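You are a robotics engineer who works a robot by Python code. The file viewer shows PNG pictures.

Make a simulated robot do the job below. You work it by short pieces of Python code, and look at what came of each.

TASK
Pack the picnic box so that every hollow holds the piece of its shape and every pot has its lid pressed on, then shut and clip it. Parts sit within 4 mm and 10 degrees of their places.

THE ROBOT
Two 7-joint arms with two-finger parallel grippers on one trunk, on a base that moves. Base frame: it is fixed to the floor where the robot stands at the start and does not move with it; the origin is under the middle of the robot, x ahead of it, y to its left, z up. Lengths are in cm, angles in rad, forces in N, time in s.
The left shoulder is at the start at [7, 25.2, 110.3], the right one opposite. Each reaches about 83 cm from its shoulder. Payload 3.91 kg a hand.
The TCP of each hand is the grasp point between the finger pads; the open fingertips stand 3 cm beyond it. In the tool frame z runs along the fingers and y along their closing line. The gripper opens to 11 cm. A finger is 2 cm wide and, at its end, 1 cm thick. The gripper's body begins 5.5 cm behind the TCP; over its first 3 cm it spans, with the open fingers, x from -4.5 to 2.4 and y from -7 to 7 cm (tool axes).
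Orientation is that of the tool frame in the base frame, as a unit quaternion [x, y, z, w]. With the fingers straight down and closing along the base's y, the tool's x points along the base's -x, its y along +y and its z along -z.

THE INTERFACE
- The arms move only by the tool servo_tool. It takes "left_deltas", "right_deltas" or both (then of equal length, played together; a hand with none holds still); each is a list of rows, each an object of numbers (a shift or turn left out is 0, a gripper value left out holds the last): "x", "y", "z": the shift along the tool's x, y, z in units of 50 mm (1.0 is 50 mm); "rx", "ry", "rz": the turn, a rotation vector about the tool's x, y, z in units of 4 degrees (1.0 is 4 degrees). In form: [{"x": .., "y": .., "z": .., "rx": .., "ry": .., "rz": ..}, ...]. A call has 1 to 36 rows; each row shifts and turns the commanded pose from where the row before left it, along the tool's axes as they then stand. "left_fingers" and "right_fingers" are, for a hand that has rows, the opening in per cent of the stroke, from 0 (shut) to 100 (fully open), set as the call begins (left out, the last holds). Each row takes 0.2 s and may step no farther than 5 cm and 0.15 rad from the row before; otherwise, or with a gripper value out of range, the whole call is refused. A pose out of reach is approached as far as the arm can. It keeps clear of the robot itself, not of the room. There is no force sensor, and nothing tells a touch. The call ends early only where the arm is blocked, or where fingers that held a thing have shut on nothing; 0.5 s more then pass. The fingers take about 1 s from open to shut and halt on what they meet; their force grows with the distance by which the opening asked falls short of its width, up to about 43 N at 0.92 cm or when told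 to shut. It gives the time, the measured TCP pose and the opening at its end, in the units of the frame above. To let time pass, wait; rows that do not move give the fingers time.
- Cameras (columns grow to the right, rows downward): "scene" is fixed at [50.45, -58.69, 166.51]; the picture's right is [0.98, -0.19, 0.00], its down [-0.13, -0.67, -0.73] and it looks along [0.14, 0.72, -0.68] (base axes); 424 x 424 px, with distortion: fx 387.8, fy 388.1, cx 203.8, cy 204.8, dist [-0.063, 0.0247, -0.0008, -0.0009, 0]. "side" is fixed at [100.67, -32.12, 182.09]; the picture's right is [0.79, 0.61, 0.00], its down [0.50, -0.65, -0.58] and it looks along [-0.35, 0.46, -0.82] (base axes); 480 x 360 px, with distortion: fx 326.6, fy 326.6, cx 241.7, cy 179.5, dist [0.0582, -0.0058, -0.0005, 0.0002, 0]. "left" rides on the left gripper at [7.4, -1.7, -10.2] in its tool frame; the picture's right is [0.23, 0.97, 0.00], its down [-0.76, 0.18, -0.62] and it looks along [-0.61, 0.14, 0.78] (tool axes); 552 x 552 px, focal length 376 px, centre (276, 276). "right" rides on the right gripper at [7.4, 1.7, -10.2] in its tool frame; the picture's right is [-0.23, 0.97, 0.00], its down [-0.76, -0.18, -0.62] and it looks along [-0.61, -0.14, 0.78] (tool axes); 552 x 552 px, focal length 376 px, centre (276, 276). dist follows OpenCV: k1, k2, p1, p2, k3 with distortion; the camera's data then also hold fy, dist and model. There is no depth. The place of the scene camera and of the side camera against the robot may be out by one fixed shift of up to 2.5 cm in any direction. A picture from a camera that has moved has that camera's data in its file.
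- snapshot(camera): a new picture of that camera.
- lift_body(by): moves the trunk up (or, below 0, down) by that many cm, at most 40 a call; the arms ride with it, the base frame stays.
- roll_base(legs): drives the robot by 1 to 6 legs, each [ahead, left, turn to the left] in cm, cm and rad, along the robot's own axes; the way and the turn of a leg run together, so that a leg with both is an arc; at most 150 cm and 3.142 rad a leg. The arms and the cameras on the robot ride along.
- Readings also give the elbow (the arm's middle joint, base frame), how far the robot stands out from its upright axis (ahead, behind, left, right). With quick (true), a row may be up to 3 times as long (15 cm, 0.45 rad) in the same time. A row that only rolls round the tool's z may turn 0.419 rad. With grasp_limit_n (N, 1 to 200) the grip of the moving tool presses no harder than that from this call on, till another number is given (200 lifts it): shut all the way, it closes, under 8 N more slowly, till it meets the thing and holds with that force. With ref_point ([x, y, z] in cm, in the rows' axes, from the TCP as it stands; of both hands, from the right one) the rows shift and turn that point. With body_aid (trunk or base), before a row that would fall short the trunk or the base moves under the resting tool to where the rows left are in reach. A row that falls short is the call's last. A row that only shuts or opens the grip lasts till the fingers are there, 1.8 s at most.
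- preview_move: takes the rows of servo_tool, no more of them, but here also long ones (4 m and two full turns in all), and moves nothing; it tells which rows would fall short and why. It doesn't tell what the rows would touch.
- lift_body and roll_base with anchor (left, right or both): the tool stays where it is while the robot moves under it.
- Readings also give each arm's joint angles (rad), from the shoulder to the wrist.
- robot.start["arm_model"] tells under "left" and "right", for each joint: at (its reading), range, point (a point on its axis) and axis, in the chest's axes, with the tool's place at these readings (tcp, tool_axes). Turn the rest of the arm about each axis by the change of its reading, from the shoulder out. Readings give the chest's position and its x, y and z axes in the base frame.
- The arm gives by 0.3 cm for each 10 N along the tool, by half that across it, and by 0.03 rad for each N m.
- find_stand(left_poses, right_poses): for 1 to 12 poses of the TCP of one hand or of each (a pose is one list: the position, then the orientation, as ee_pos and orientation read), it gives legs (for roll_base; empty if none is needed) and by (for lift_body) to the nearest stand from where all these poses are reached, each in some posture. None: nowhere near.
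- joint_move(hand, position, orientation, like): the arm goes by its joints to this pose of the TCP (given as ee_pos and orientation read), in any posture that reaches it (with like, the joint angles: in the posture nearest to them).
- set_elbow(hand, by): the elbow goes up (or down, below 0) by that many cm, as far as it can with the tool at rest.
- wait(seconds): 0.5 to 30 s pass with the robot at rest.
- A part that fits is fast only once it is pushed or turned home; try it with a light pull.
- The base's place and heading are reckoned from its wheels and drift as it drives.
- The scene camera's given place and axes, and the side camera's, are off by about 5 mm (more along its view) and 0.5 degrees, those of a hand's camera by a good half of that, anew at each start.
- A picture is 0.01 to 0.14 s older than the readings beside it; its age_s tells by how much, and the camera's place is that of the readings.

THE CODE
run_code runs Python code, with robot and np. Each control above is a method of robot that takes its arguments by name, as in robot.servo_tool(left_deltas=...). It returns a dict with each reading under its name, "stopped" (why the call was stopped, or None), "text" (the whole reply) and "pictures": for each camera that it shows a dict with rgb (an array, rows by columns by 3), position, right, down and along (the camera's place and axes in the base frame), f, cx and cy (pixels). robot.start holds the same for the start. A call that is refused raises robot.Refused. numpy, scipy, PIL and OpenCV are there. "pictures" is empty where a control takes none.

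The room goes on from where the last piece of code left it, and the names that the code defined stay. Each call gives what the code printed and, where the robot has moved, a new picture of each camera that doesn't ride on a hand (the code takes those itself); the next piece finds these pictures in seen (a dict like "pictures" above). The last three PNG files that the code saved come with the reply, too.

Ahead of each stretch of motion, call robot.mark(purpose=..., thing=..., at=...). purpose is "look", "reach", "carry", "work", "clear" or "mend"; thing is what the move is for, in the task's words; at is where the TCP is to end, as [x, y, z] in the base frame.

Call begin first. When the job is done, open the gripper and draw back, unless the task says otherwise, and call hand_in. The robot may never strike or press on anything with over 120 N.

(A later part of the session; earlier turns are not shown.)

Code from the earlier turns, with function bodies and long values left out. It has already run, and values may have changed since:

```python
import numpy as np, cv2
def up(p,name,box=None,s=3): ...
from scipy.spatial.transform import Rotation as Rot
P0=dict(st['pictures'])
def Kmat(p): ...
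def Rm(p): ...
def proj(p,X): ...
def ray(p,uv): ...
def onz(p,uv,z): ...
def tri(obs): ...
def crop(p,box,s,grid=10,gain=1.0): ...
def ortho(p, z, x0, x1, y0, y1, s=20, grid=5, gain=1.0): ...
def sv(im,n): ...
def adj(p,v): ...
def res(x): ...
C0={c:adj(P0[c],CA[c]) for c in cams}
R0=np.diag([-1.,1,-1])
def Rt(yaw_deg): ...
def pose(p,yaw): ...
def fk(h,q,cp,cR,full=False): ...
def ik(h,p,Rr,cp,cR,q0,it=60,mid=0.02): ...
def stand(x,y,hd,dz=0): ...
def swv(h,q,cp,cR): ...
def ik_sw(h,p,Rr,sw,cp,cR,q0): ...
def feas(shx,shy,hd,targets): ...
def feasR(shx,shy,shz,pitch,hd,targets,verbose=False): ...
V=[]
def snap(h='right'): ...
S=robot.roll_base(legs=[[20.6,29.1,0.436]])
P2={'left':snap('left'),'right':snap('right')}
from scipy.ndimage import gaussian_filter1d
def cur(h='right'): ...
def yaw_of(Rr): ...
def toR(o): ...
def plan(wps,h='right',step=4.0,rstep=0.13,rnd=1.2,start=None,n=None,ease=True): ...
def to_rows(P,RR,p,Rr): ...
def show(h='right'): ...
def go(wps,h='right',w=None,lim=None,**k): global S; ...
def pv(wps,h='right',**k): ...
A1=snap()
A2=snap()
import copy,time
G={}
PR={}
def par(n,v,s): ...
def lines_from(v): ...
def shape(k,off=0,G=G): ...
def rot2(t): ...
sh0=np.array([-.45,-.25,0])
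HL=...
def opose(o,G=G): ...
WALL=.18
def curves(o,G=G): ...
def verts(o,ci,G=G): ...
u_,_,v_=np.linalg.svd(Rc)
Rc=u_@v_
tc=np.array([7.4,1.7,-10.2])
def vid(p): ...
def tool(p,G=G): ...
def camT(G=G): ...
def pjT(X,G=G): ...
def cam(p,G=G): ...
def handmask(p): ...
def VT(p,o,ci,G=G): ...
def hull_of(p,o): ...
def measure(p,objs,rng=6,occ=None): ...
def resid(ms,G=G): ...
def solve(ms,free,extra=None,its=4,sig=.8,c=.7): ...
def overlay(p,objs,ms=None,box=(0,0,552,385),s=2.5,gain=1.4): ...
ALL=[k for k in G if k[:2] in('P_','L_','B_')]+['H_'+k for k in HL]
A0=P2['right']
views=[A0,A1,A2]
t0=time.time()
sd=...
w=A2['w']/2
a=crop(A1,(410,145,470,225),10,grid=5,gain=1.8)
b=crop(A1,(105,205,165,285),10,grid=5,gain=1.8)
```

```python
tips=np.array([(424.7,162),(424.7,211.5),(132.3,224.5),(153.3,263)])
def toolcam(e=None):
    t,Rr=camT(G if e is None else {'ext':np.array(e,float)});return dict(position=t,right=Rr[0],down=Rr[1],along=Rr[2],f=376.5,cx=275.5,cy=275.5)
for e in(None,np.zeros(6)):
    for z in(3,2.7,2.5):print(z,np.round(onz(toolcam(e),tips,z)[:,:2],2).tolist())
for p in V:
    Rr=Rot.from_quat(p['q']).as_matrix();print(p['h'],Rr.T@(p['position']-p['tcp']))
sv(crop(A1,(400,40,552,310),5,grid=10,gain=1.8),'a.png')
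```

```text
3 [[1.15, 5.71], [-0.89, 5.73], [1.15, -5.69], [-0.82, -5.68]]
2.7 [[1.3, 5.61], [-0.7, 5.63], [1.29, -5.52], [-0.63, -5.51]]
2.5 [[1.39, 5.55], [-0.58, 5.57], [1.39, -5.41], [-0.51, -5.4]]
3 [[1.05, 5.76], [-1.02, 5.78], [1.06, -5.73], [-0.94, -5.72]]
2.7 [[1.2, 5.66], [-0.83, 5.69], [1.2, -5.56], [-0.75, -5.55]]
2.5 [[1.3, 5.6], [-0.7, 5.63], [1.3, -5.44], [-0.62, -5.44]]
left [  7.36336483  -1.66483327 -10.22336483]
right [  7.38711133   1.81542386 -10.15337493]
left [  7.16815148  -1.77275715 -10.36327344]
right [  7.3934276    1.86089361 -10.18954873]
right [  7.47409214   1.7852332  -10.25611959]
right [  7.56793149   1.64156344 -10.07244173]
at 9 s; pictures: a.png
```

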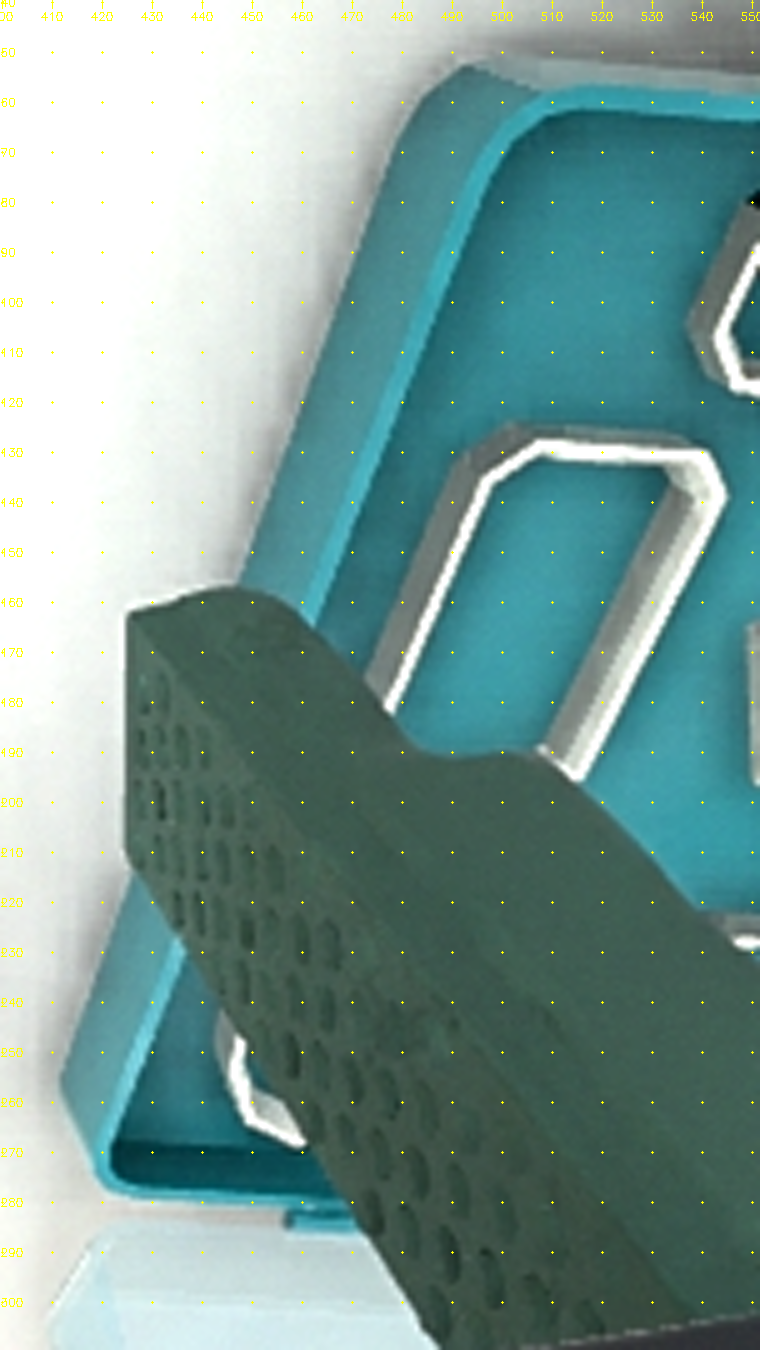

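```python
par('dw',[.25],.3)
def tipres():
    y=5.5+G['dw'][0];return ((pjT(np.array([[1,y,3],[-1,y,3],[1,-y,3],[-1,-y,3.]]))-tips)/.8).ravel()
G['L_D']=np.array([77.55,2.0,-65.])
for rng in(4,3,2.5):
    ms=sum([measure(p,ALL,rng*(.6 if p is A0 else 1)) for p in views],[]);info,sd=solve(ms,list(G),tipres)
print(info)
for k in('z','ext','dw','off','B_bar','box','L_D','s_D'):print(k,np.round(G[k],3),np.round(sd[k],3))
c0,c1=cam(A0),cam(A1)
sv(crop(A0,(185,65,305,240),7,grid=5,gain=1.8),'a.png')
im=[]
for z in(93.0,93.4,93.8):
    a=ortho(c0,z,50,76,34,45,36,grid=1,gain=1.8);b=ortho(c1,z,50,76,34,45,36,grid=1,gain=1.8);im.append((a//2+b//2))
sv(np.hstack(im),'b.png')
t=onz(c1,[(496,134.3)],G['z'][4]);print(t,[ (z,np.round(proj(c1,[t[0],t[1],z]),1)) for z in(91,91.2,91.4,91.6)])
print(opose('H_bar'))
```

```text
{'n': 1385, 'med': 0.1, 'inl': 0.99}
z [91.113  3.232  0.772  1.724 92.493] [0.16  0.019 0.016 0.029 0.163]
ext [-0.172  0.017  0.061  0.003  0.006  0.   ] [0.08  0.039 0.14  0.002 0.002 0.002]
dw [0.206] [0.062]
off [0.294 0.31 ] [0.008 0.008]
B_bar [64.318  3.79  14.052] [0.109 0.058 0.174]
box [ 6.4863e+01  5.1733e+01 -3.8000e-02] [0.131 0.073 0.142]
L_D [ 77.883   2.261 -63.61 ] [0.153 0.19  0.816]
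s_D [1.675 2.817 1.712] [0.195 0.038 0.195]
[58.53630805 38.62218474 92.49289014] [(91, array([487.8, 128.4])), (91.2, array([488.9, 129.1])), (91.4, array([489.9, 129.9])), (91.6, array([491. , 130.7]))]
[55.44563662 51.72673253 89.96218278]
at 9 s; pictures: a.png, b.png
```

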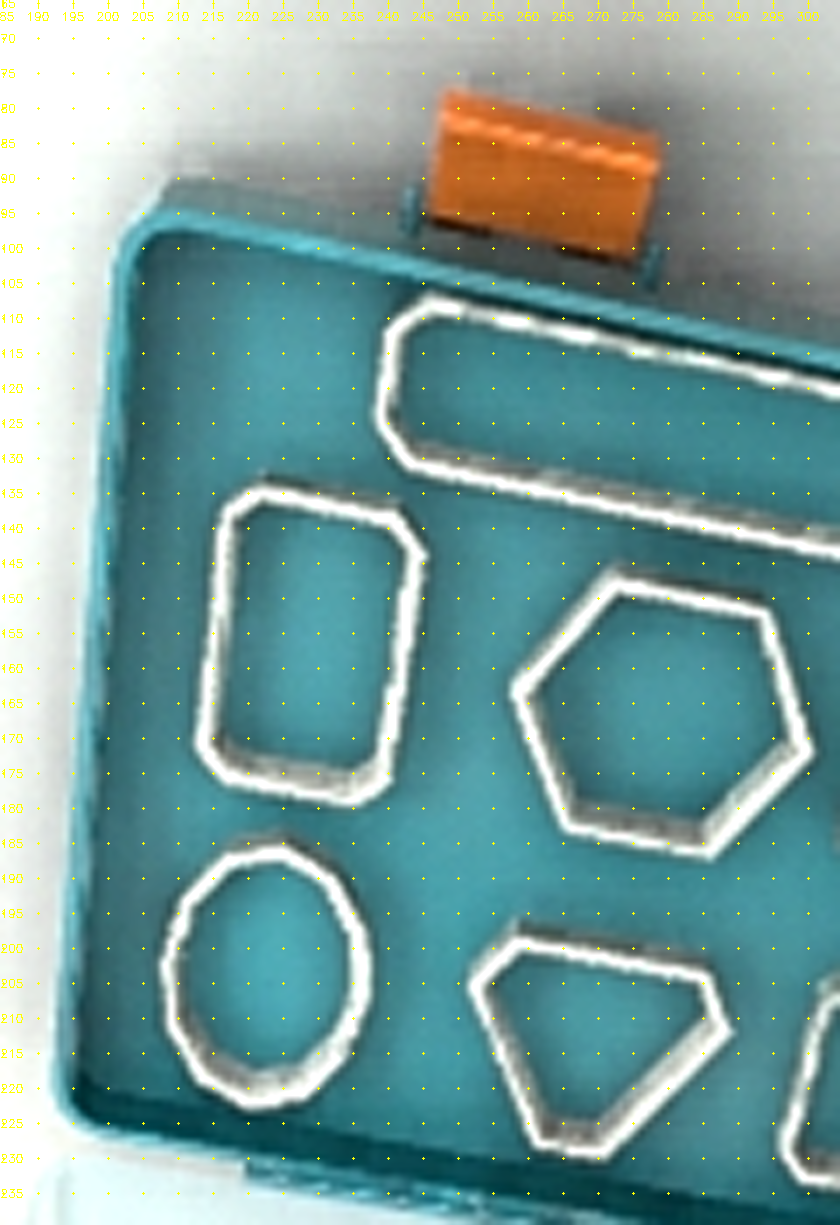

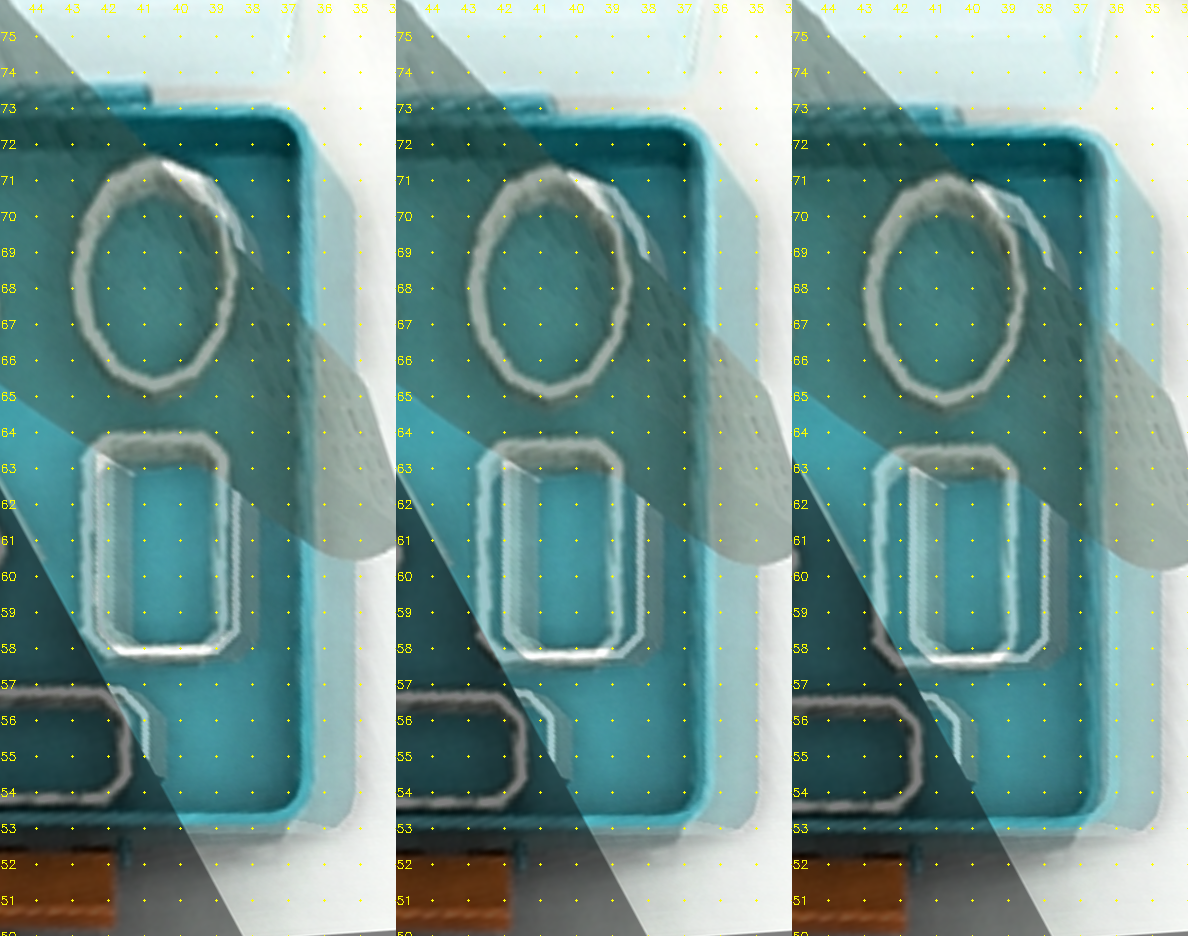

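```python
b=G['B_bar'];go([((b[0],b[1],97.0),b[2])],w=3.8)
A3=snap();vid(A3);views.append(A3)
for rng in(5,3,2.5):
    ms=sum([measure(p,ALL,rng*(.6 if p is A0 else 1)) for p in views],[]);info,sd=solve(ms,list(G),tipres)
print(info)
for k in('z','ext','dw','off','B_bar','s_bar',A3['id']):print(k,np.round(G[k],3),np.round(sd[k],3))
print(tool(A3)[0])
sv(overlay(A3,ALL,ms),'a.png');sv(overlay(A1,ALL,ms,(0,20,200,270),4),'b.png')
```

```text
t 10.5 right [64.23  3.68 96.93] yaw 13.89 tilt [ 0.01 -0.11] w 3.82 elb [43.4, -18.48, 120.97] q [1.892, 1.581, -1.745, 2.068, -1.653, 1.426, -2.461] chest [14.93, 32.65, 121.81]  
{'n': 1493, 'med': 0.1, 'inl': 0.99}
z [91.092  3.237  0.774  1.727 92.475] [0.153 0.015 0.012 0.029 0.16 ]
ext [-0.16   0.025  0.063  0.003  0.005  0.001] [0.079 0.038 0.14  0.001 0.002 0.002]
dw [0.208] [0.062]
off [0.302 0.31 ] [0.007 0.008]
B_bar [64.343  3.753 14.023] [0.102 0.045 0.162]
s_bar [9.957 1.197 7.558] [0.036 0.008 0.029]
v3 [-0.015  0.051 -0.     0.    -0.001  0.   ] [0.039 0.041 0.04  0.001 0.002 0.001]
[64.25325724  3.72399827 96.94410147]
at 11 s; pictures: scene, side, a.png, b.png
```

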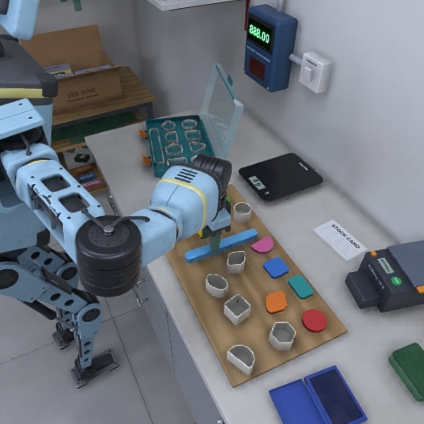

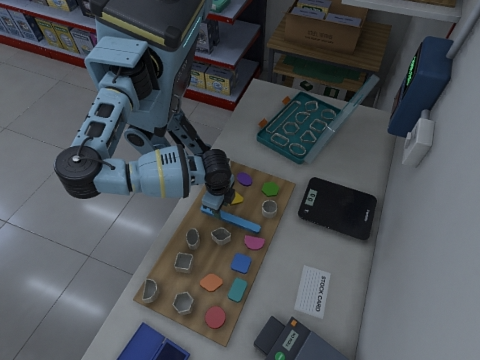

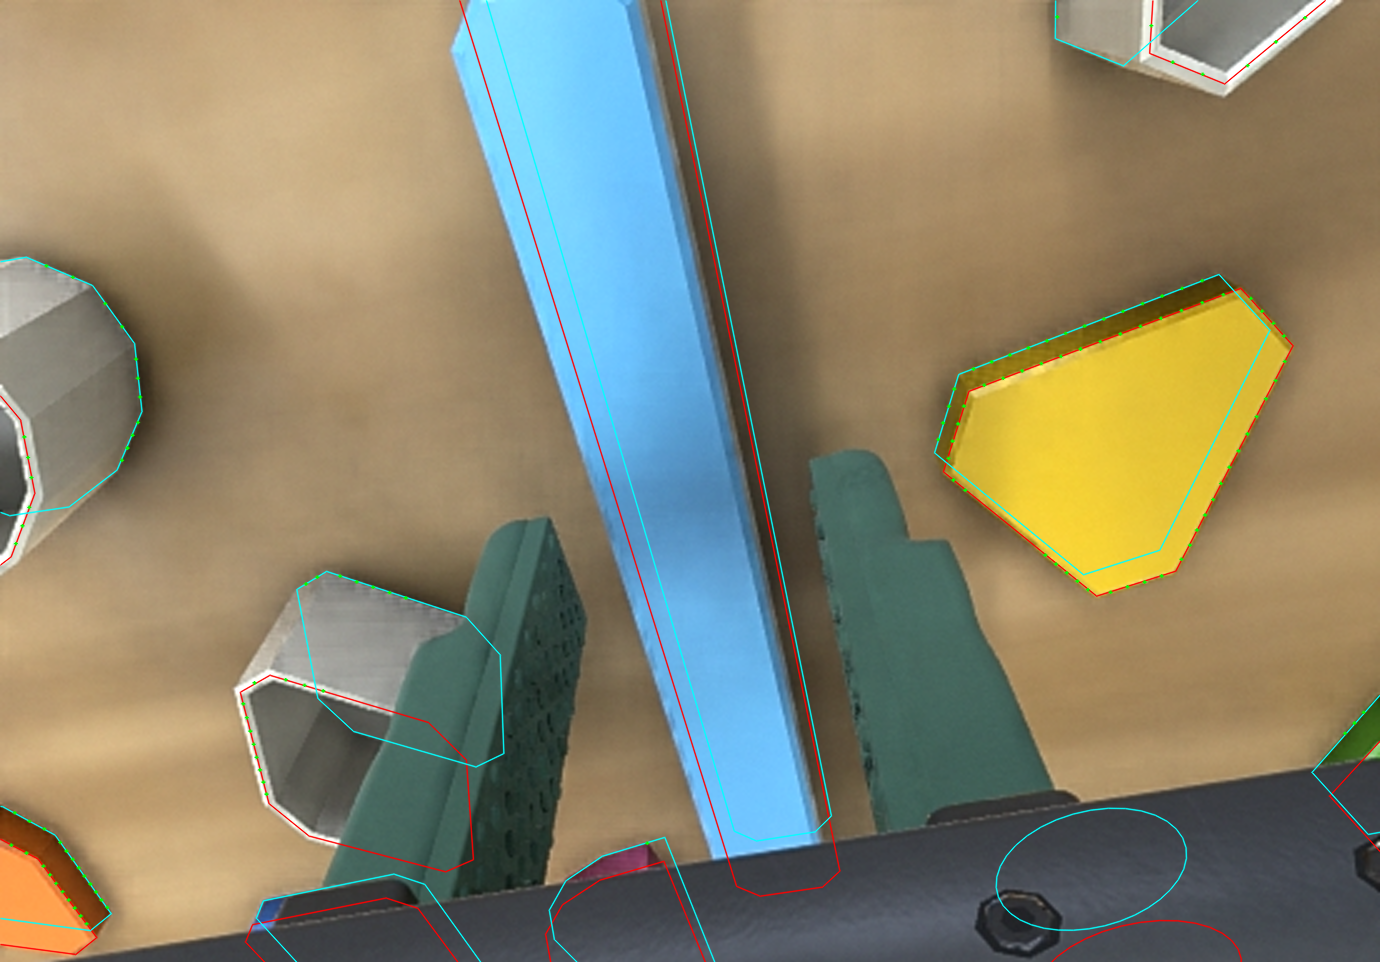

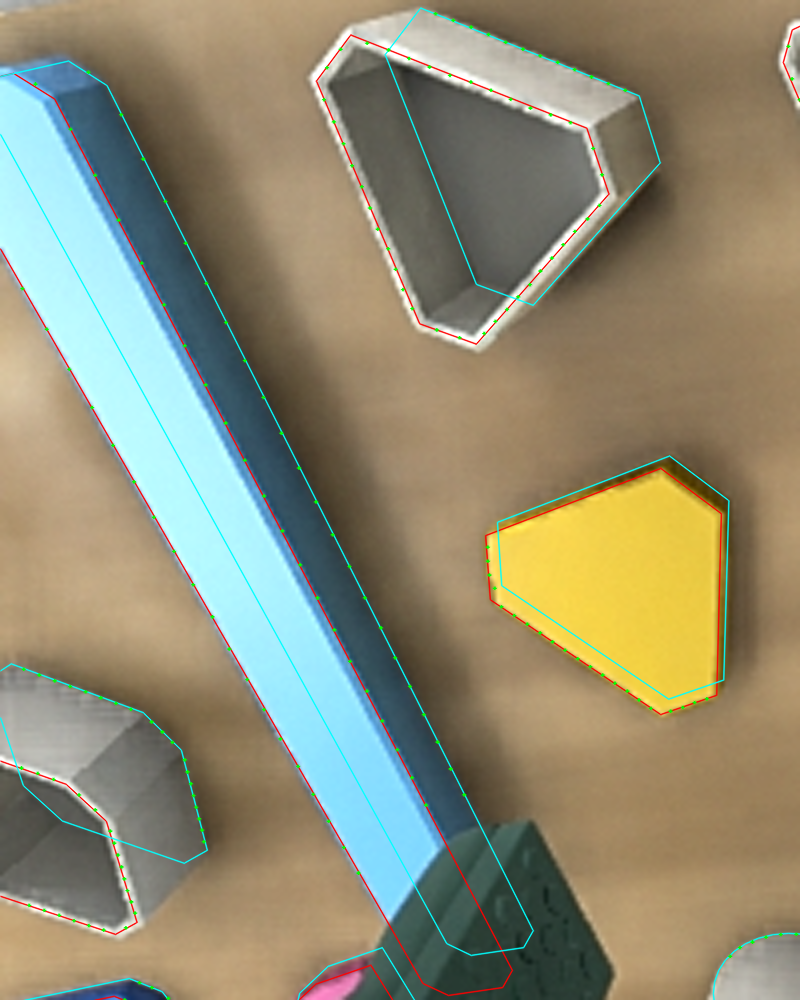

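```python
A4=snap();vid(A4)
G['z'][3]=1.8;G['s_bar']=np.array([9.95,1.2,7.56])
for p in(A1,A2,A3,A4):
    G['B_bar']=np.array([64.2,3.7,14.])
    for rng in(16,8,4,3):
        m=measure(p,['B_bar'],rng if p is not A1 else 4);i_,s_=solve(m,['B_bar'])
    print(i_,G['B_bar'],s_)
sc=robot.snapshot(camera='side')['pictures']['side']
sv(np.vstack([crop(P0['side'],(180,185,270,240),9,gain=1.6),crop(sc,(180,185,270,240),9,gain=1.6)]),'b.png')
sv(overlay(A4,ALL,m),'a.png')
```

```text
{'n': 62, 'med': 0.31, 'inl': 0.98} [64.29639664  3.77227985 13.99457922] {'B_bar': array([0.07245474, 0.0217553 , 0.14455976])}
{'n': 29, 'med': 0.09, 'inl': 1.0} [64.29257972  3.7581919  14.03445979] {'B_bar': array([0.03261252, 0.01213863, 0.11123772])}
{'n': 20, 'med': 0.02, 'inl': 1.0} [64.41955462  3.46646238 13.8958359 ] {'B_bar': array([1.94153578, 0.48010574, 0.10567694])}
{'n': 20, 'med': 0.05, 'inl': 1.0} [64.43252909  3.4140825  13.89128636] {'B_bar': array([1.94151594, 0.48018634, 0.10594108])}
at 11 s; pictures: b.png, a.png
```

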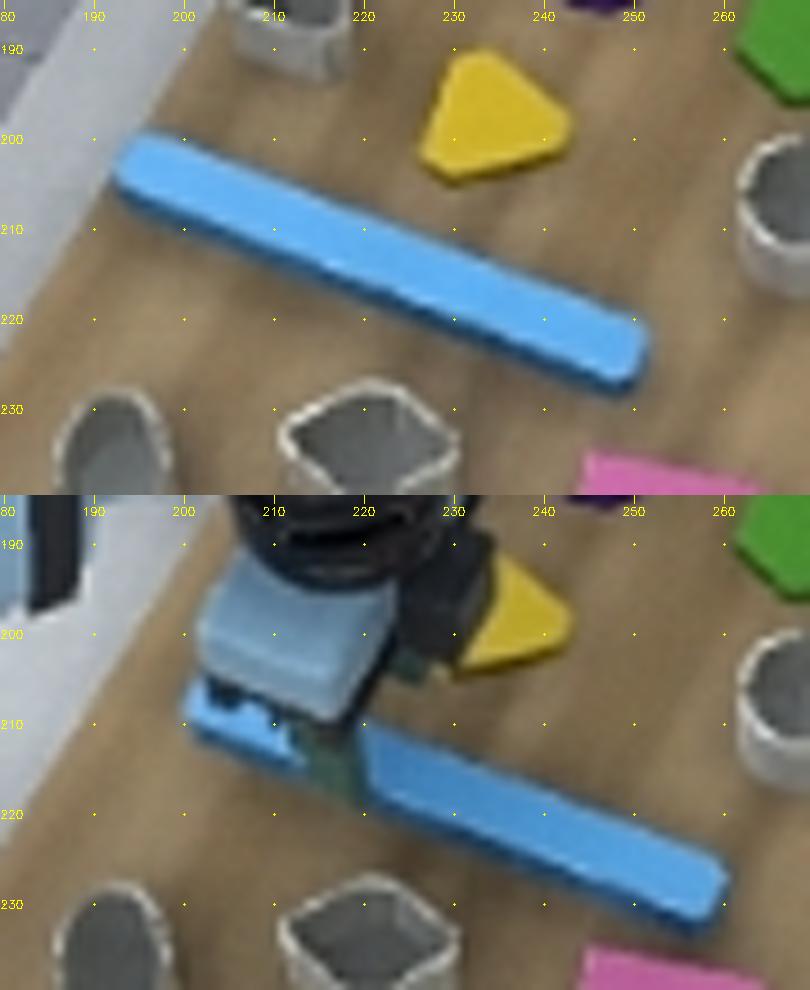

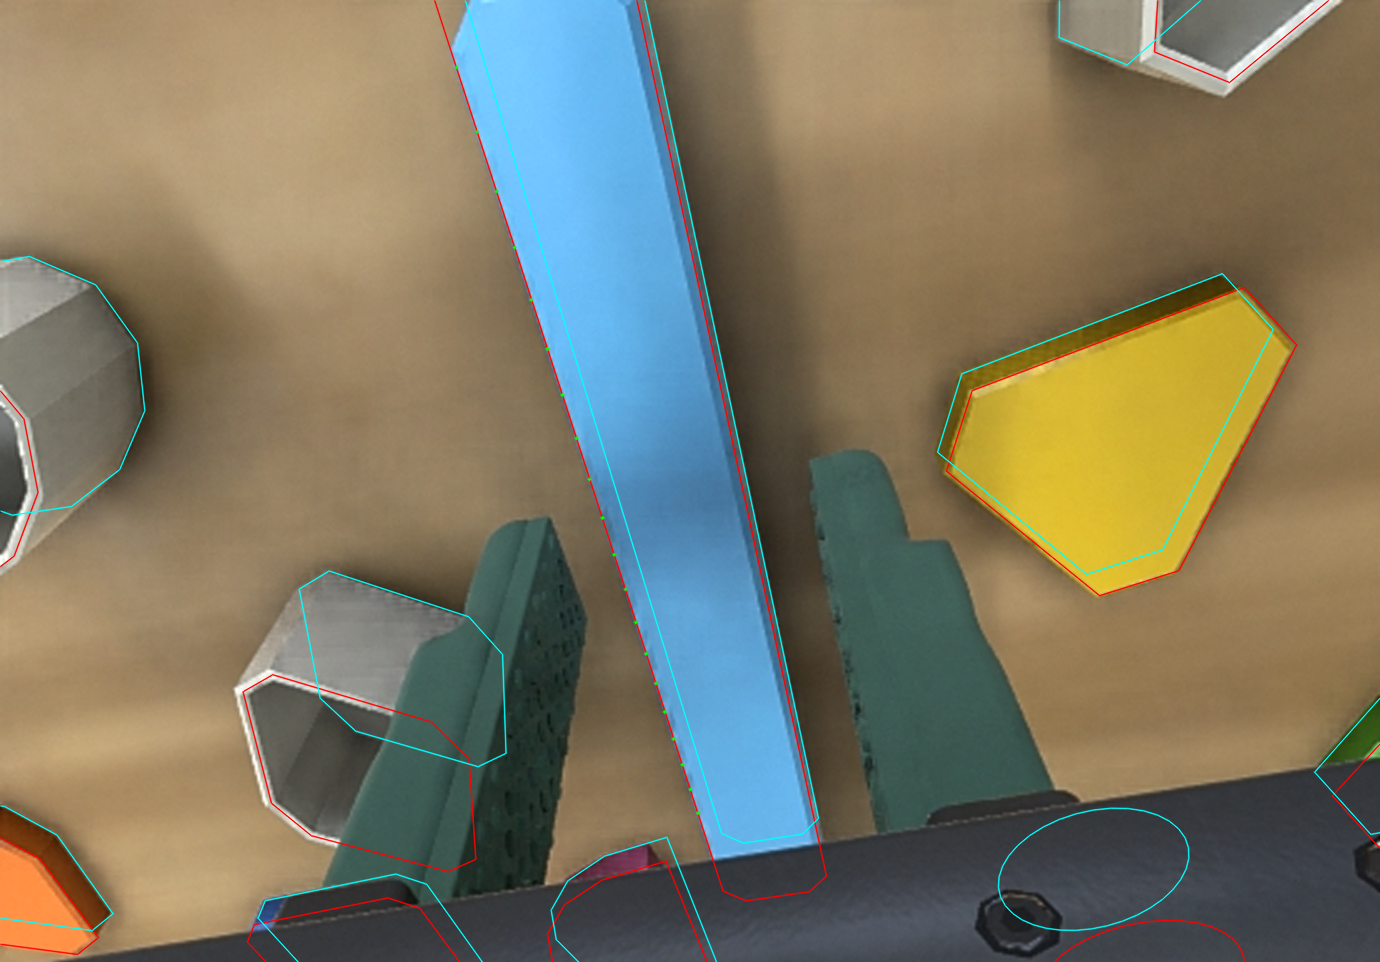

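```python
c=cam(A3);k=onz(c,[(452/2.5-.3,48/2.5-.3)],92.85);print(k)
u=np.array([np.cos(np.radians(13.9)),np.sin(np.radians(13.9))]);n_=np.array([-u[1],u[0]])
b=np.r_[k[:2]+u*9.48+n_*1.18,13.9];print(b)
print(onz(C0['side'],[(250.6,223.8),(259.3,227.2)],92.8))
par('B_bar',b,[2,2,20]);G['s_bar']=np.array([9.95,1.17,7.54])
for rng in(6,4,3):
    m=measure(A3,['B_bar'],rng);i_,s_=solve(m,['B_bar'])
print(i_,G['B_bar'],s_)
sv(overlay(A3,ALL,m),'a.png')
# keep the static measurements for later calibration
MS=[m_ for m_ in ms if m_[1]!='B_bar']
```

```text
[57.85011654  0.62424955 92.85      ]
[66.76903969  4.04705684 13.9       ]
[[74.24234737  6.68147581 92.8       ]
 [77.0144154   7.37713872 92.8       ]]
{'n': 22, 'med': 0.07, 'inl': 0.95} [66.80169798  4.02468689 13.87905181] {'B_bar': array([0.03311543, 0.01282369, 0.10626413])}
at 11 s; pictures: a.png
```

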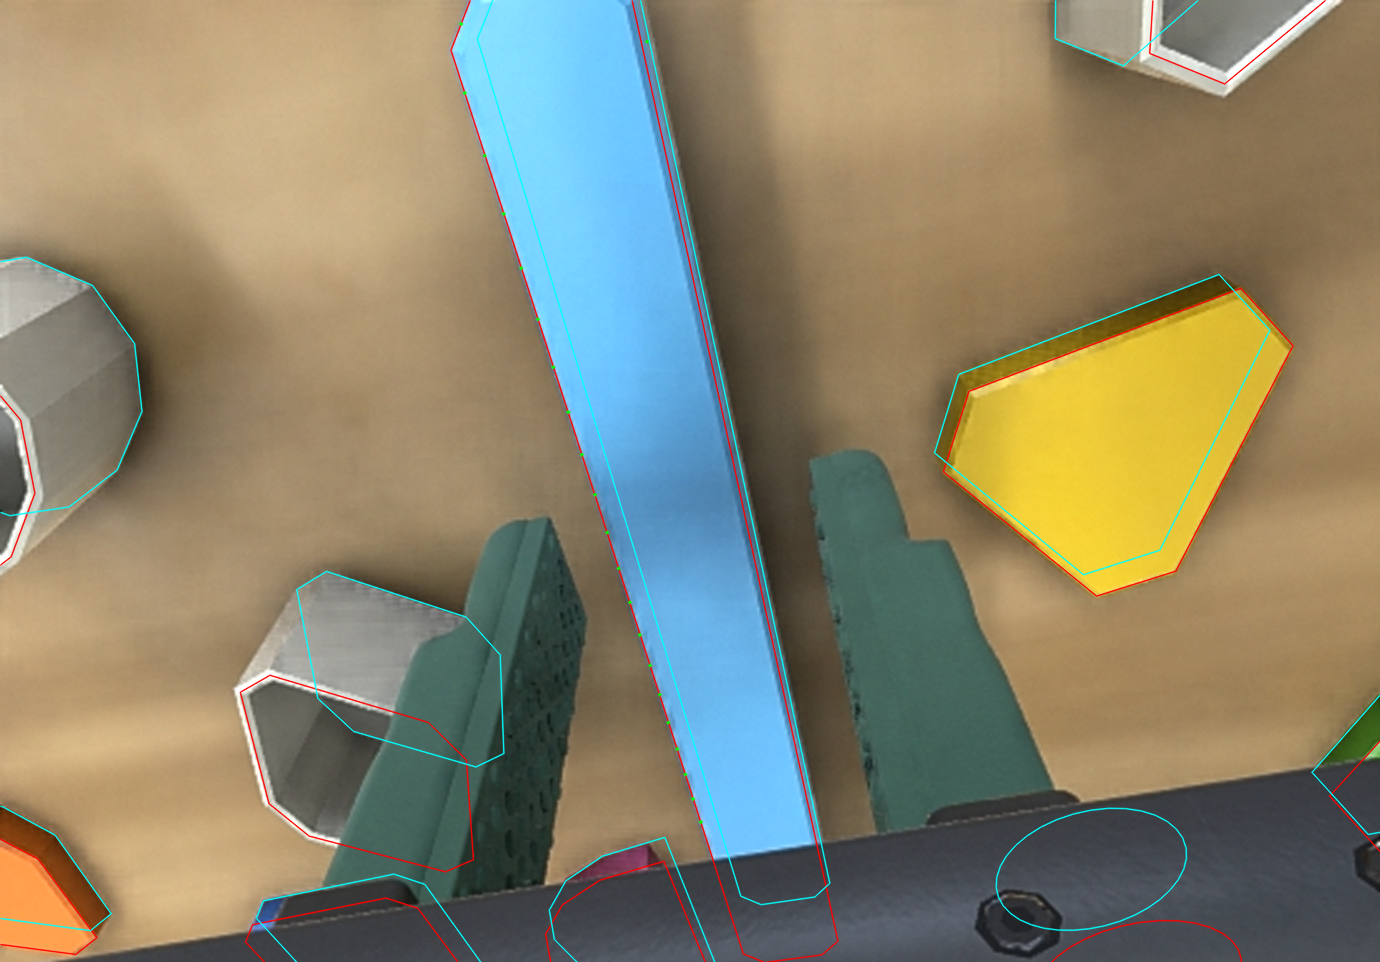

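```python
last={}
def cur(h='right'):
    p=last.get(h)
    if p is not None and p['t']==S['time']: return tool(p)
    return np.array(S[h+'_ee_pos']),Rot.from_quat(S[h+'_orientation']).as_matrix()
def look():
    p=snap();vid(p);p['t']=S['time'];last['right']=p;return p
A3['t']=S['time'];last['right']=A3
def fit(p,objs,free,rngs=(8,5,3),occ=None,quiet=False):
    for rng in rngs:
        m=measure(p,objs,rng,occ)
        if not m: print('nothing measured');return m
        i_,s_=solve(m,free)
    if not quiet:print(i_,{k:(np.round(G[k],3).tolist(),np.round(s_[k],2).tolist()) for k in free})
    return m
b=G['B_bar'].copy()
robot.mark(purpose='reach',thing='blue bar',at=[b[0],b[1],95.35])
go([((b[0]-.3,b[1]-.07,96.6),b[2]),((b[0],b[1],95.35),b[2])],step=1.5,rnd=.4)
S=robot.servo_tool(right_deltas=[{}],right_fingers=0,grasp_limit_n=30);show()
ALL.remove('B_bar')
A5=look();m=fit(A5,ALL,[A5['id']]);MS+=m
print(tool(A5)[0],yaw_of(tool(A5)[1]))
sv(overlay(A5,ALL+['B_bar'],m),'a.png')
```

```text
t 11.6 right [66.85  4.14 95.45] yaw 13.89 tilt [ 0.01 -0.11] w 3.82 elb [45.63, -17.44, 120.5] q [1.855, 1.506, -1.752, 1.96, -1.655, 1.379, -2.494] chest [14.93, 32.65, 121.81]  
t 13.0 right [66.8   4.17 95.47] yaw 13.89 tilt [ 0.13 -0.1 ] w 2.33 elb [45.48, -17.54, 120.58] q [1.855, 1.508, -1.751, 1.962, -1.656, 1.379, -2.492] chest [14.91, 32.66, 121.81]  
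{'n': 126, 'med': 0.1, 'inl': 1.0} {'v5': ([0.057, -0.002, -0.048, -0.001, -0.0, -0.001], [0.01, 0.01, 0.01, 0.0, 0.0, 0.0])}
[66.85592788  4.14487183 95.38308666] 13.860595688695037
at 13 s; pictures: scene, side, a.png
```

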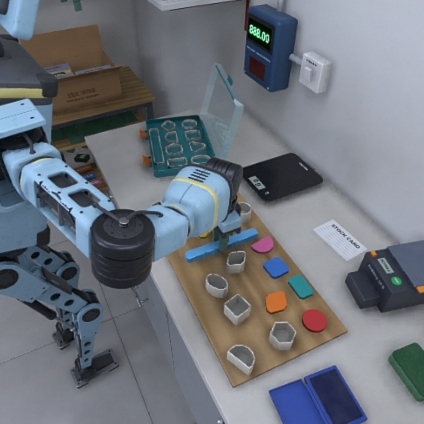

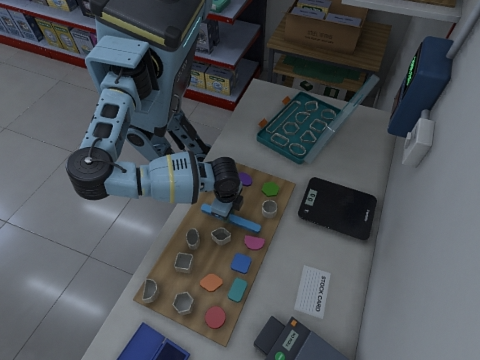

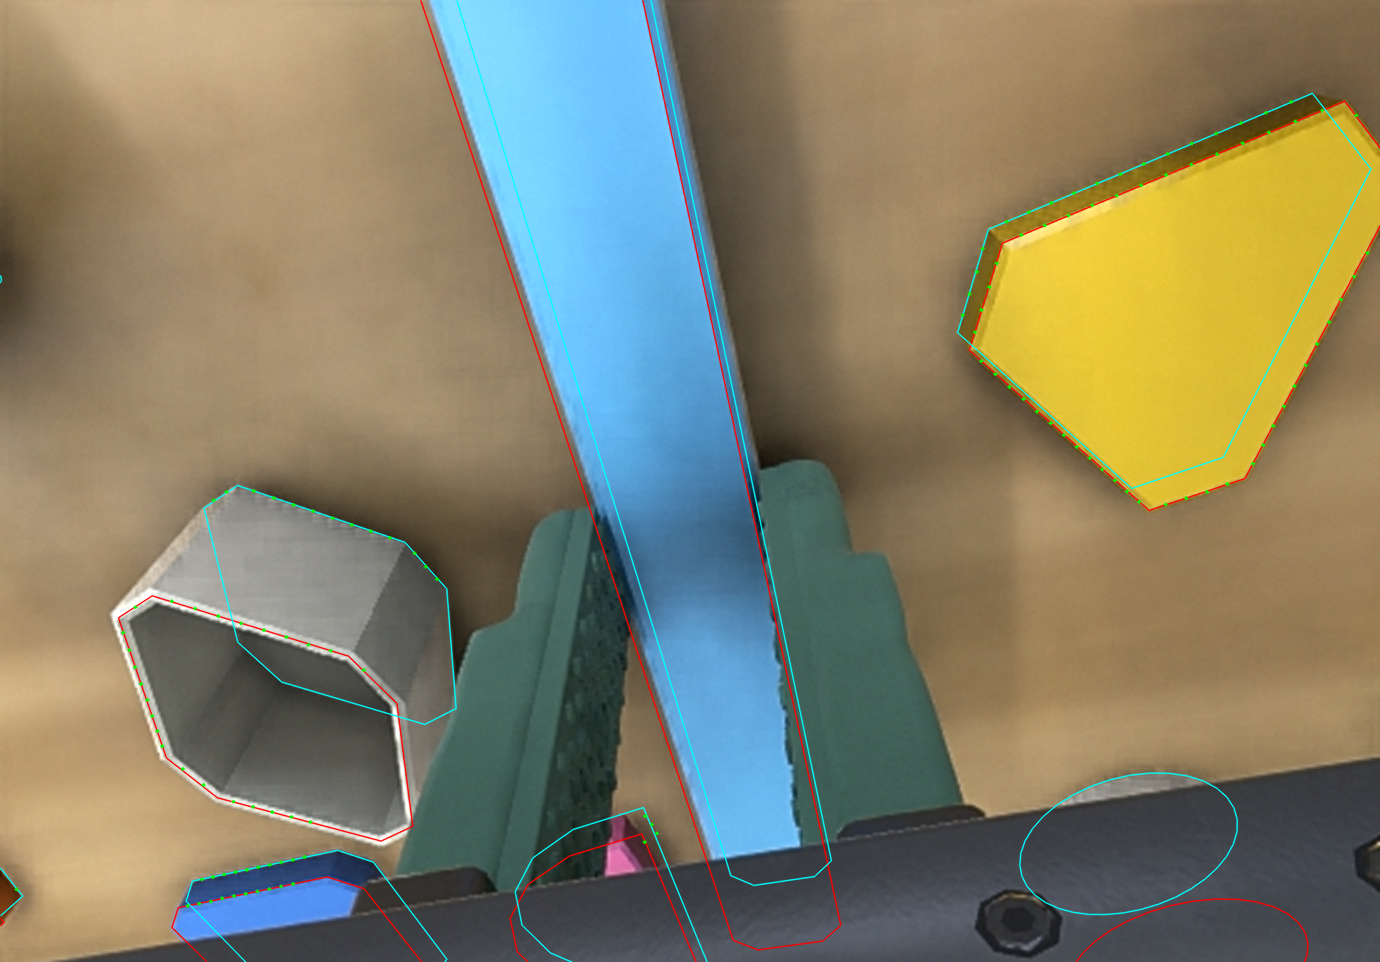

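```python
HELD={'pot':False}
_curves=curves
def curves(o,G=G):
    if o[0]!='T':return _curves(o,G)
    z=G['z'];f=G['off']
    if o=='T_bar':return [('top',0,1.73),('bot',0,0)]
    c=[('top',f[0],z[2]),('bot',f[0],0)]
    if HELD['pot']:c.append(('bot',0,-G['hang'][0]))
    return c
par('hang',[2.65],.3)
def held_local(o,X,G=G):
    h=G[o];Rr=cv2.Rodrigues(np.radians([h[4],h[5],0.]))[0]@cv2.Rodrigues(np.radians([0,0,h[3]]))[0];return X@Rr.T+h[:3],Rr
def VT(p,o,ci,G=G):
    if o[0]!='T':return verts(o,ci,G)
    _,off,z=curves(o,G)[ci];v=shape(o[2:],off,G);X,_=held_local(o,np.c_[v,np.full(len(v),z)],G);tp,TR=tool(p,G);return tp+X@(TR@R0).T
def tool_for(o,xyz,th,zl=0,level=False):
    # tool pose that puts the held thing's point (0,0,zl) at xyz with heading th
    X,Rr=held_local(o,np.array([0,0,zl],float))
    U=Rot.from_euler('z',th,degrees=True).as_matrix()@Rr.T if level else Rot.from_euler('z',th-G[o][3],degrees=True).as_matrix()
    return np.array(xyz)-U@X,U@R0
def held_world(p,o,zl=0):
    tp,TR=tool(p);X,Rr=held_local(o,np.array([0,0,zl],float));W=TR@R0@Rr
    return tp+TR@R0@X,np.degrees(np.arctan2(W[1,0],W[0,0])),np.degrees(W[:2,2])
par('T_bar',[-.08,0,91.09-95.383,0,0,0],[.01,.3,.01,2,.01,.01])
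m=fit(A5,['T_bar'],['T_bar'],(6,4,3))
hb=opose('H_bar');wp=[((66.5,5,101.5),14),((57,44,101.5),84),((hb[0],hb[1],100.5),90),((hb[0],hb[1],98.2),90)]
r=robot.preview_move(right_deltas=plan(wp));print(r['text'])
if 'every row' in r['text']:
    robot.mark(purpose='carry',thing='blue bar',at=[hb[0],hb[1],96.3])
    go(wp);A6=look();HH=['H_'+k for k in HL]
    m=fit(A6,HH+['T_bar'],[A6['id'],'T_bar'],(10,6,3))
    print(held_world(A6,'T_bar'),opose('H_bar'));sv(overlay(A6,HH+['T_bar'],m),'a.png')
```

```text
{'n': 14, 'med': 0.05, 'inl': 1.0} {'T_bar': ([-0.08, -0.01, -4.293, 0.18, 0.0, 0.0], [0.01, 0.01, 0.01, 0.11, 0.01, 0.01])}
every row is in reach
t 16.6 right [55.43 51.74 98.37] yaw 90.00 tilt [-0.49  0.16] w 2.33 elb [58.94, 20.97, 120.1] q [1.857, 0.195, -1.648, 1.543, -1.587, 1.484, -2.934] chest [14.97, 32.63, 121.78]  
{'n': 157, 'med': 0.28, 'inl': 0.97} {'v6': ([-0.174, 0.042, -0.043, 0.002, -0.001, -0.0], [0.01, 0.01, 0.03, 0.0, 0.0, 0.0]), 'T_bar': ([-0.08, -0.008, -4.293, 0.181, 0.0, 0.0], [0.01, 0.01, 0.01, 0.11, 0.01, 0.01])}
(array([55.24919818, 51.76102421, 94.00416252]), np.float64(90.11142801989165), array([ 0.38720941, -0.32132188])) [55.48153171 51.7304192  89.93965519]
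at 17 s; pictures: scene, side, a.png
```

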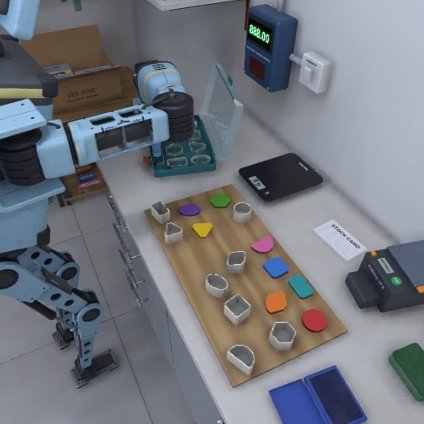

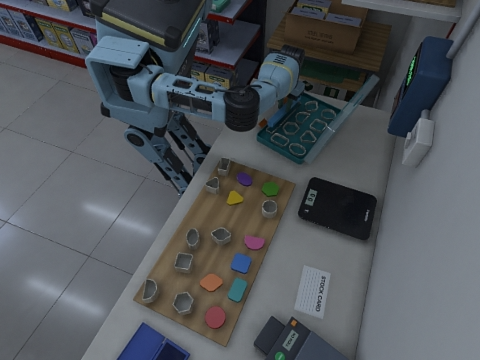

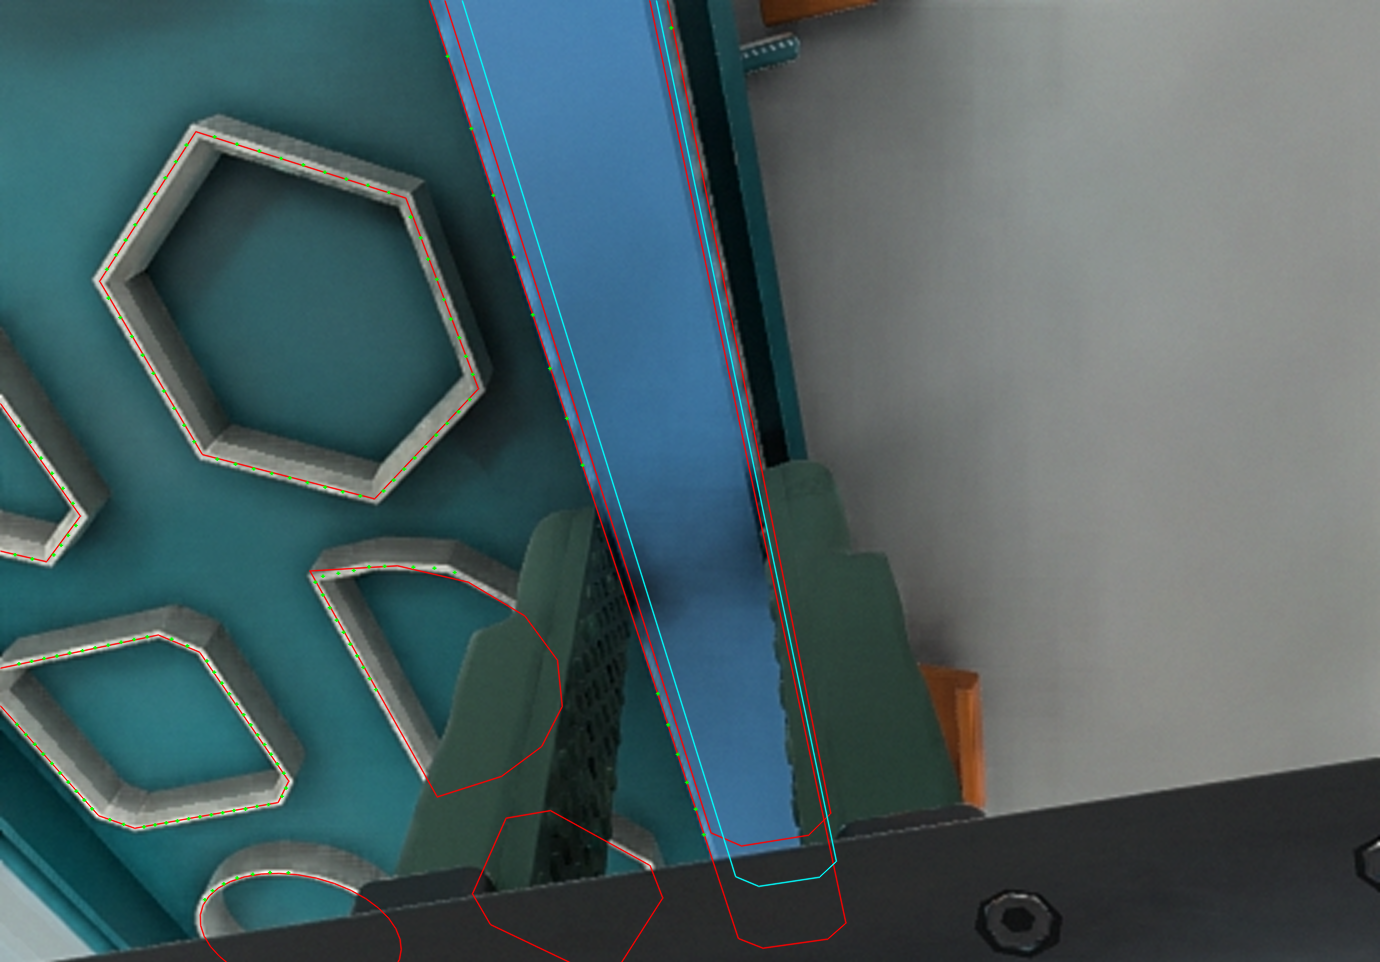

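```python
_shape=shape
def shape(k,off=0,G=G):
    if k!='D':return _shape(k,off,G)
    s=G['s_D'];t=np.radians(np.linspace(-90,90,7));a,d=lines_from(np.c_[-1.7+s[0]*np.cos(t),s[1]*np.sin(t)])
    d=d+off;a0=np.roll(a,1);d0=np.roll(d,1);det=np.sin(a-a0)
    return np.c_[(d0*np.sin(a)-d*np.sin(a0))/det,(d*np.cos(a0)-d0*np.cos(a))/det]
par('s_D',[3.42,2.82],.3)
views=[A0,A1,A2,A3,A5,A6]
def bundle(views,rngs=(3,2.5),skip=()):
    global MS
    for rng in rngs:
        MS=sum([measure(p,ALL if p is not A6 else HH[:-1],rng*(.6 if p is A0 else 1),['T_bar'] if p in(A6,) else None) if False else measure(p,ALL if p is not A6 else HH[:-1],rng*(.6 if p is A0 else 1)) for p in views],[])
        info,sd=solve(MS,[k for k in G if k[0] not in'TB' and k not in skip],tipres)
    print(info)
    for k in('z','ext','dw','off','box','pitch','s_D','h_D','s_bar','s_hex'):print(k,np.round(G[k],3),np.round(sd[k],3))
    for p in views:print(p['id'],np.round(G[p['id']],3))
sb=G['s_bar'].copy()
bundle(views,skip=('s_bar',))
m=fit(A3,['B_bar'],['B_bar']);tp,TR=tool(A5);l=(TR@R0).T@(np.r_[G['B_bar'][:2],G['z'][0]]-tp);print(l)
par('T_bar',[l[0],0,l[2],0,0,0],[.01,.3,.01,2,.01,.01]);m=fit(A6,['T_bar'],['T_bar'],(5,3))
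print(held_world(A6,'T_bar'),opose('H_bar'),tool(A6)[0])
sv(overlay(A6,HH,MS,(80,0,420,350),3.2,2),'a.png')
print('wall inner/outer',onz(cam(A6),[(709/2.5,10/2.5),(786/2.5,450/2.5),(736/2.5,10/2.5),(805/2.5,450/2.5)],93.15))
```

```text
{'n': 1662, 'med': 0.1, 'inl': 0.99}
z [91.014  3.233  0.773  2.    92.393] [0.116 0.014 0.01  0.3   0.113]
ext [-0.2    0.039  0.172  0.004  0.004  0.003] [0.055 0.031 0.093 0.001 0.001 0.001]
dw [0.167] [0.043]
off [0.304 0.32 ] [0.006 0.007]
box [65.062 51.735 -0.173] [0.068 0.054 0.106]
pitch [3.793 7.387 9.437] [0.017 0.017 0.039]
s_D [3.465 2.89 ] [0.044 0.028]
h_D [-0.1    0.002] [0.026 0.021]
Traceback (most recent call last):
  File "code28", line 19, in <module>
    bundle(views,skip=('s_bar',))
    ~~~~~~^^^^^^^^^^^^^^^^^^^^^^^
  File "code28", line 16, in bundle
    for k in('z','ext','dw','off','box','pitch','s_D','h_D','s_bar','s_hex'):print(k,np.round(G[k],3),np.round(sd[k],3))
                                                                                                               ~~^^^
KeyError: 's_bar'
at 17 s; pictures: none, as the robot has not moved
```

```python
for p in views:print(p['id'],np.round(G[p['id']],3))
G['z'][3]=1.73;PR['z'][0][3]=1.73
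m=fit(A3,['B_bar'],['B_bar']);tp,TR=tool(A5);l=(TR@R0).T@(np.r_[G['B_bar'][:2],G['z'][0]]-tp);print(l)
par('T_bar',[l[0],0,l[2],0,0,0],[.01,.3,.01,2,.01,.01]);m=fit(A6,['T_bar'],['T_bar'],(5,3))
print(held_world(A6,'T_bar'),opose('H_bar'),tool(A6)[0])
sv(overlay(A6,HH,MS,(80,0,420,350),3.2,2.),'a.png')
print('wall inner/outer',onz(cam(A6),[(709/2.5,10/2.5),(786/2.5,450/2.5),(736/2.5,10/2.5),(805/2.5,450/2.5)],93.1))
```

```text
v0 [ 0.011 -0.001  0.021 -0.    -0.    -0.001]
v1 [-0.015 -0.026  0.002 -0.001  0.001 -0.   ]
v2 [ 0.019 -0.014 -0.006  0.001  0.002  0.   ]
v3 [-0.028  0.052  0.017  0.    -0.001 -0.   ]
v5 [ 0.048 -0.01  -0.03  -0.    -0.    -0.001]
v6 [-0.037  0.002 -0.006  0.    -0.    -0.   ]
{'n': 22, 'med': 0.01, 'inl': 0.95} {'B_bar': ([66.855, 4.01, 13.759], [0.03, 0.01, 0.11])}
[-0.03747831 -0.113742   -4.38725864]
{'n': 14, 'med': 0.03, 'inl': 1.0} {'T_bar': ([-0.037, -0.015, -4.387, 0.047, 0.0, 0.0], [0.01, 0.01, 0.01, 0.11, 0.01, 0.01])}
(array([55.39137011, 51.75671439, 93.9467429 ]), np.float64(89.9989887631247), array([ 0.41311487, -0.22882588])) [55.62485902 51.75339661 89.82745537] [55.407626   51.77668306 98.33410917]
wall inner/outer [[53.59169204 45.30291262 93.1       ]
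 [53.63836189 51.61549079 93.1       ]
 [53.24608852 45.38477323 93.1       ]
 [53.31989501 51.6913624  93.1       ]]
at 17 s; pictures: a.png
```

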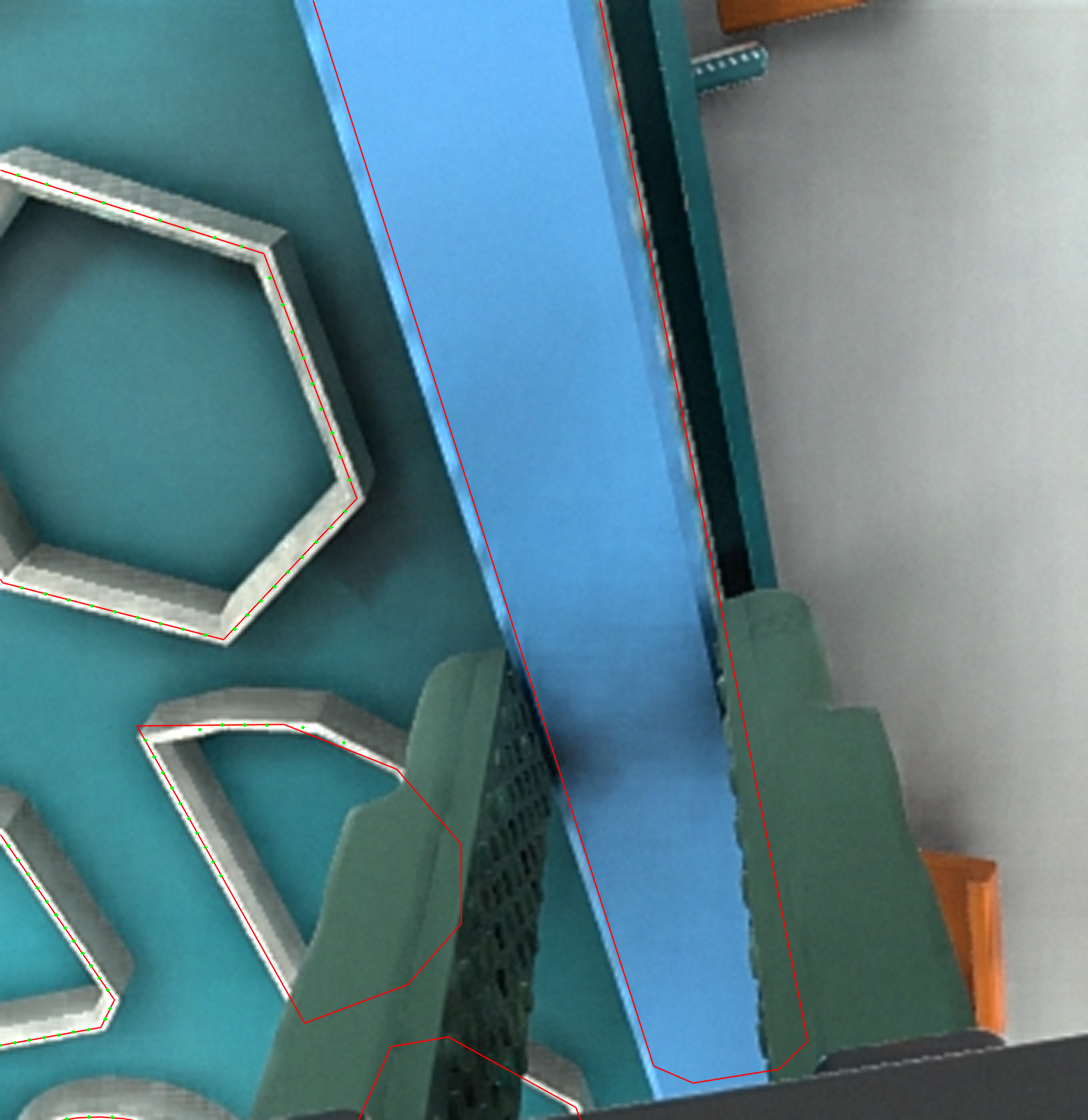

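```python
hb=opose('H_bar');hb[0]+=.03
p1,R1=tool_for('T_bar',(hb[0],hb[1],93.0),hb[2]);p2,_=tool_for('T_bar',(hb[0],hb[1],91.82),hb[2])
go([(p1,R1),(p2,R1)],step=.7,rnd=.2)
A7=look();m=fit(A7,HH+['T_bar'],[A7['id'],'T_bar'],(6,4,3))
print(held_world(A7,'T_bar'),hb,p2,tool(A7)[0]);sv(overlay(A7,HH+['T_bar'],m,gain=1.8),'a.png')
```

```text
t 17.9 right [55.76 51.45 96.23] yaw 89.92 tilt [0.08 0.57] w 2.33 elb [58.99, 20.9, 118.89] q [1.827, 0.201, -1.672, 1.539, -1.625, 1.45, -2.937] chest [14.97, 32.55, 121.68]  
{'n': 142, 'med': 0.1, 'inl': 0.98} {'v7': ([-0.003, 0.047, 0.086, -0.001, -0.001, -0.0], [0.01, 0.01, 0.02, 0.0, 0.0, 0.0]), 'T_bar': ([-0.037, -0.053, -4.387, 0.063, 0.0, 0.0], [0.01, 0.01, 0.01, 0.11, 0.01, 0.01])}
(array([55.75705327, 51.61876431, 91.9490985 ]), np.float64(89.96251970095841), array([-0.11806097, -0.50773724])) [55.65485902 51.75339661 89.82745537] [55.6395938  51.79093358 96.20725469] [55.69509249 51.61745635 96.33638568]
at 18 s; pictures: scene, side, a.png
```

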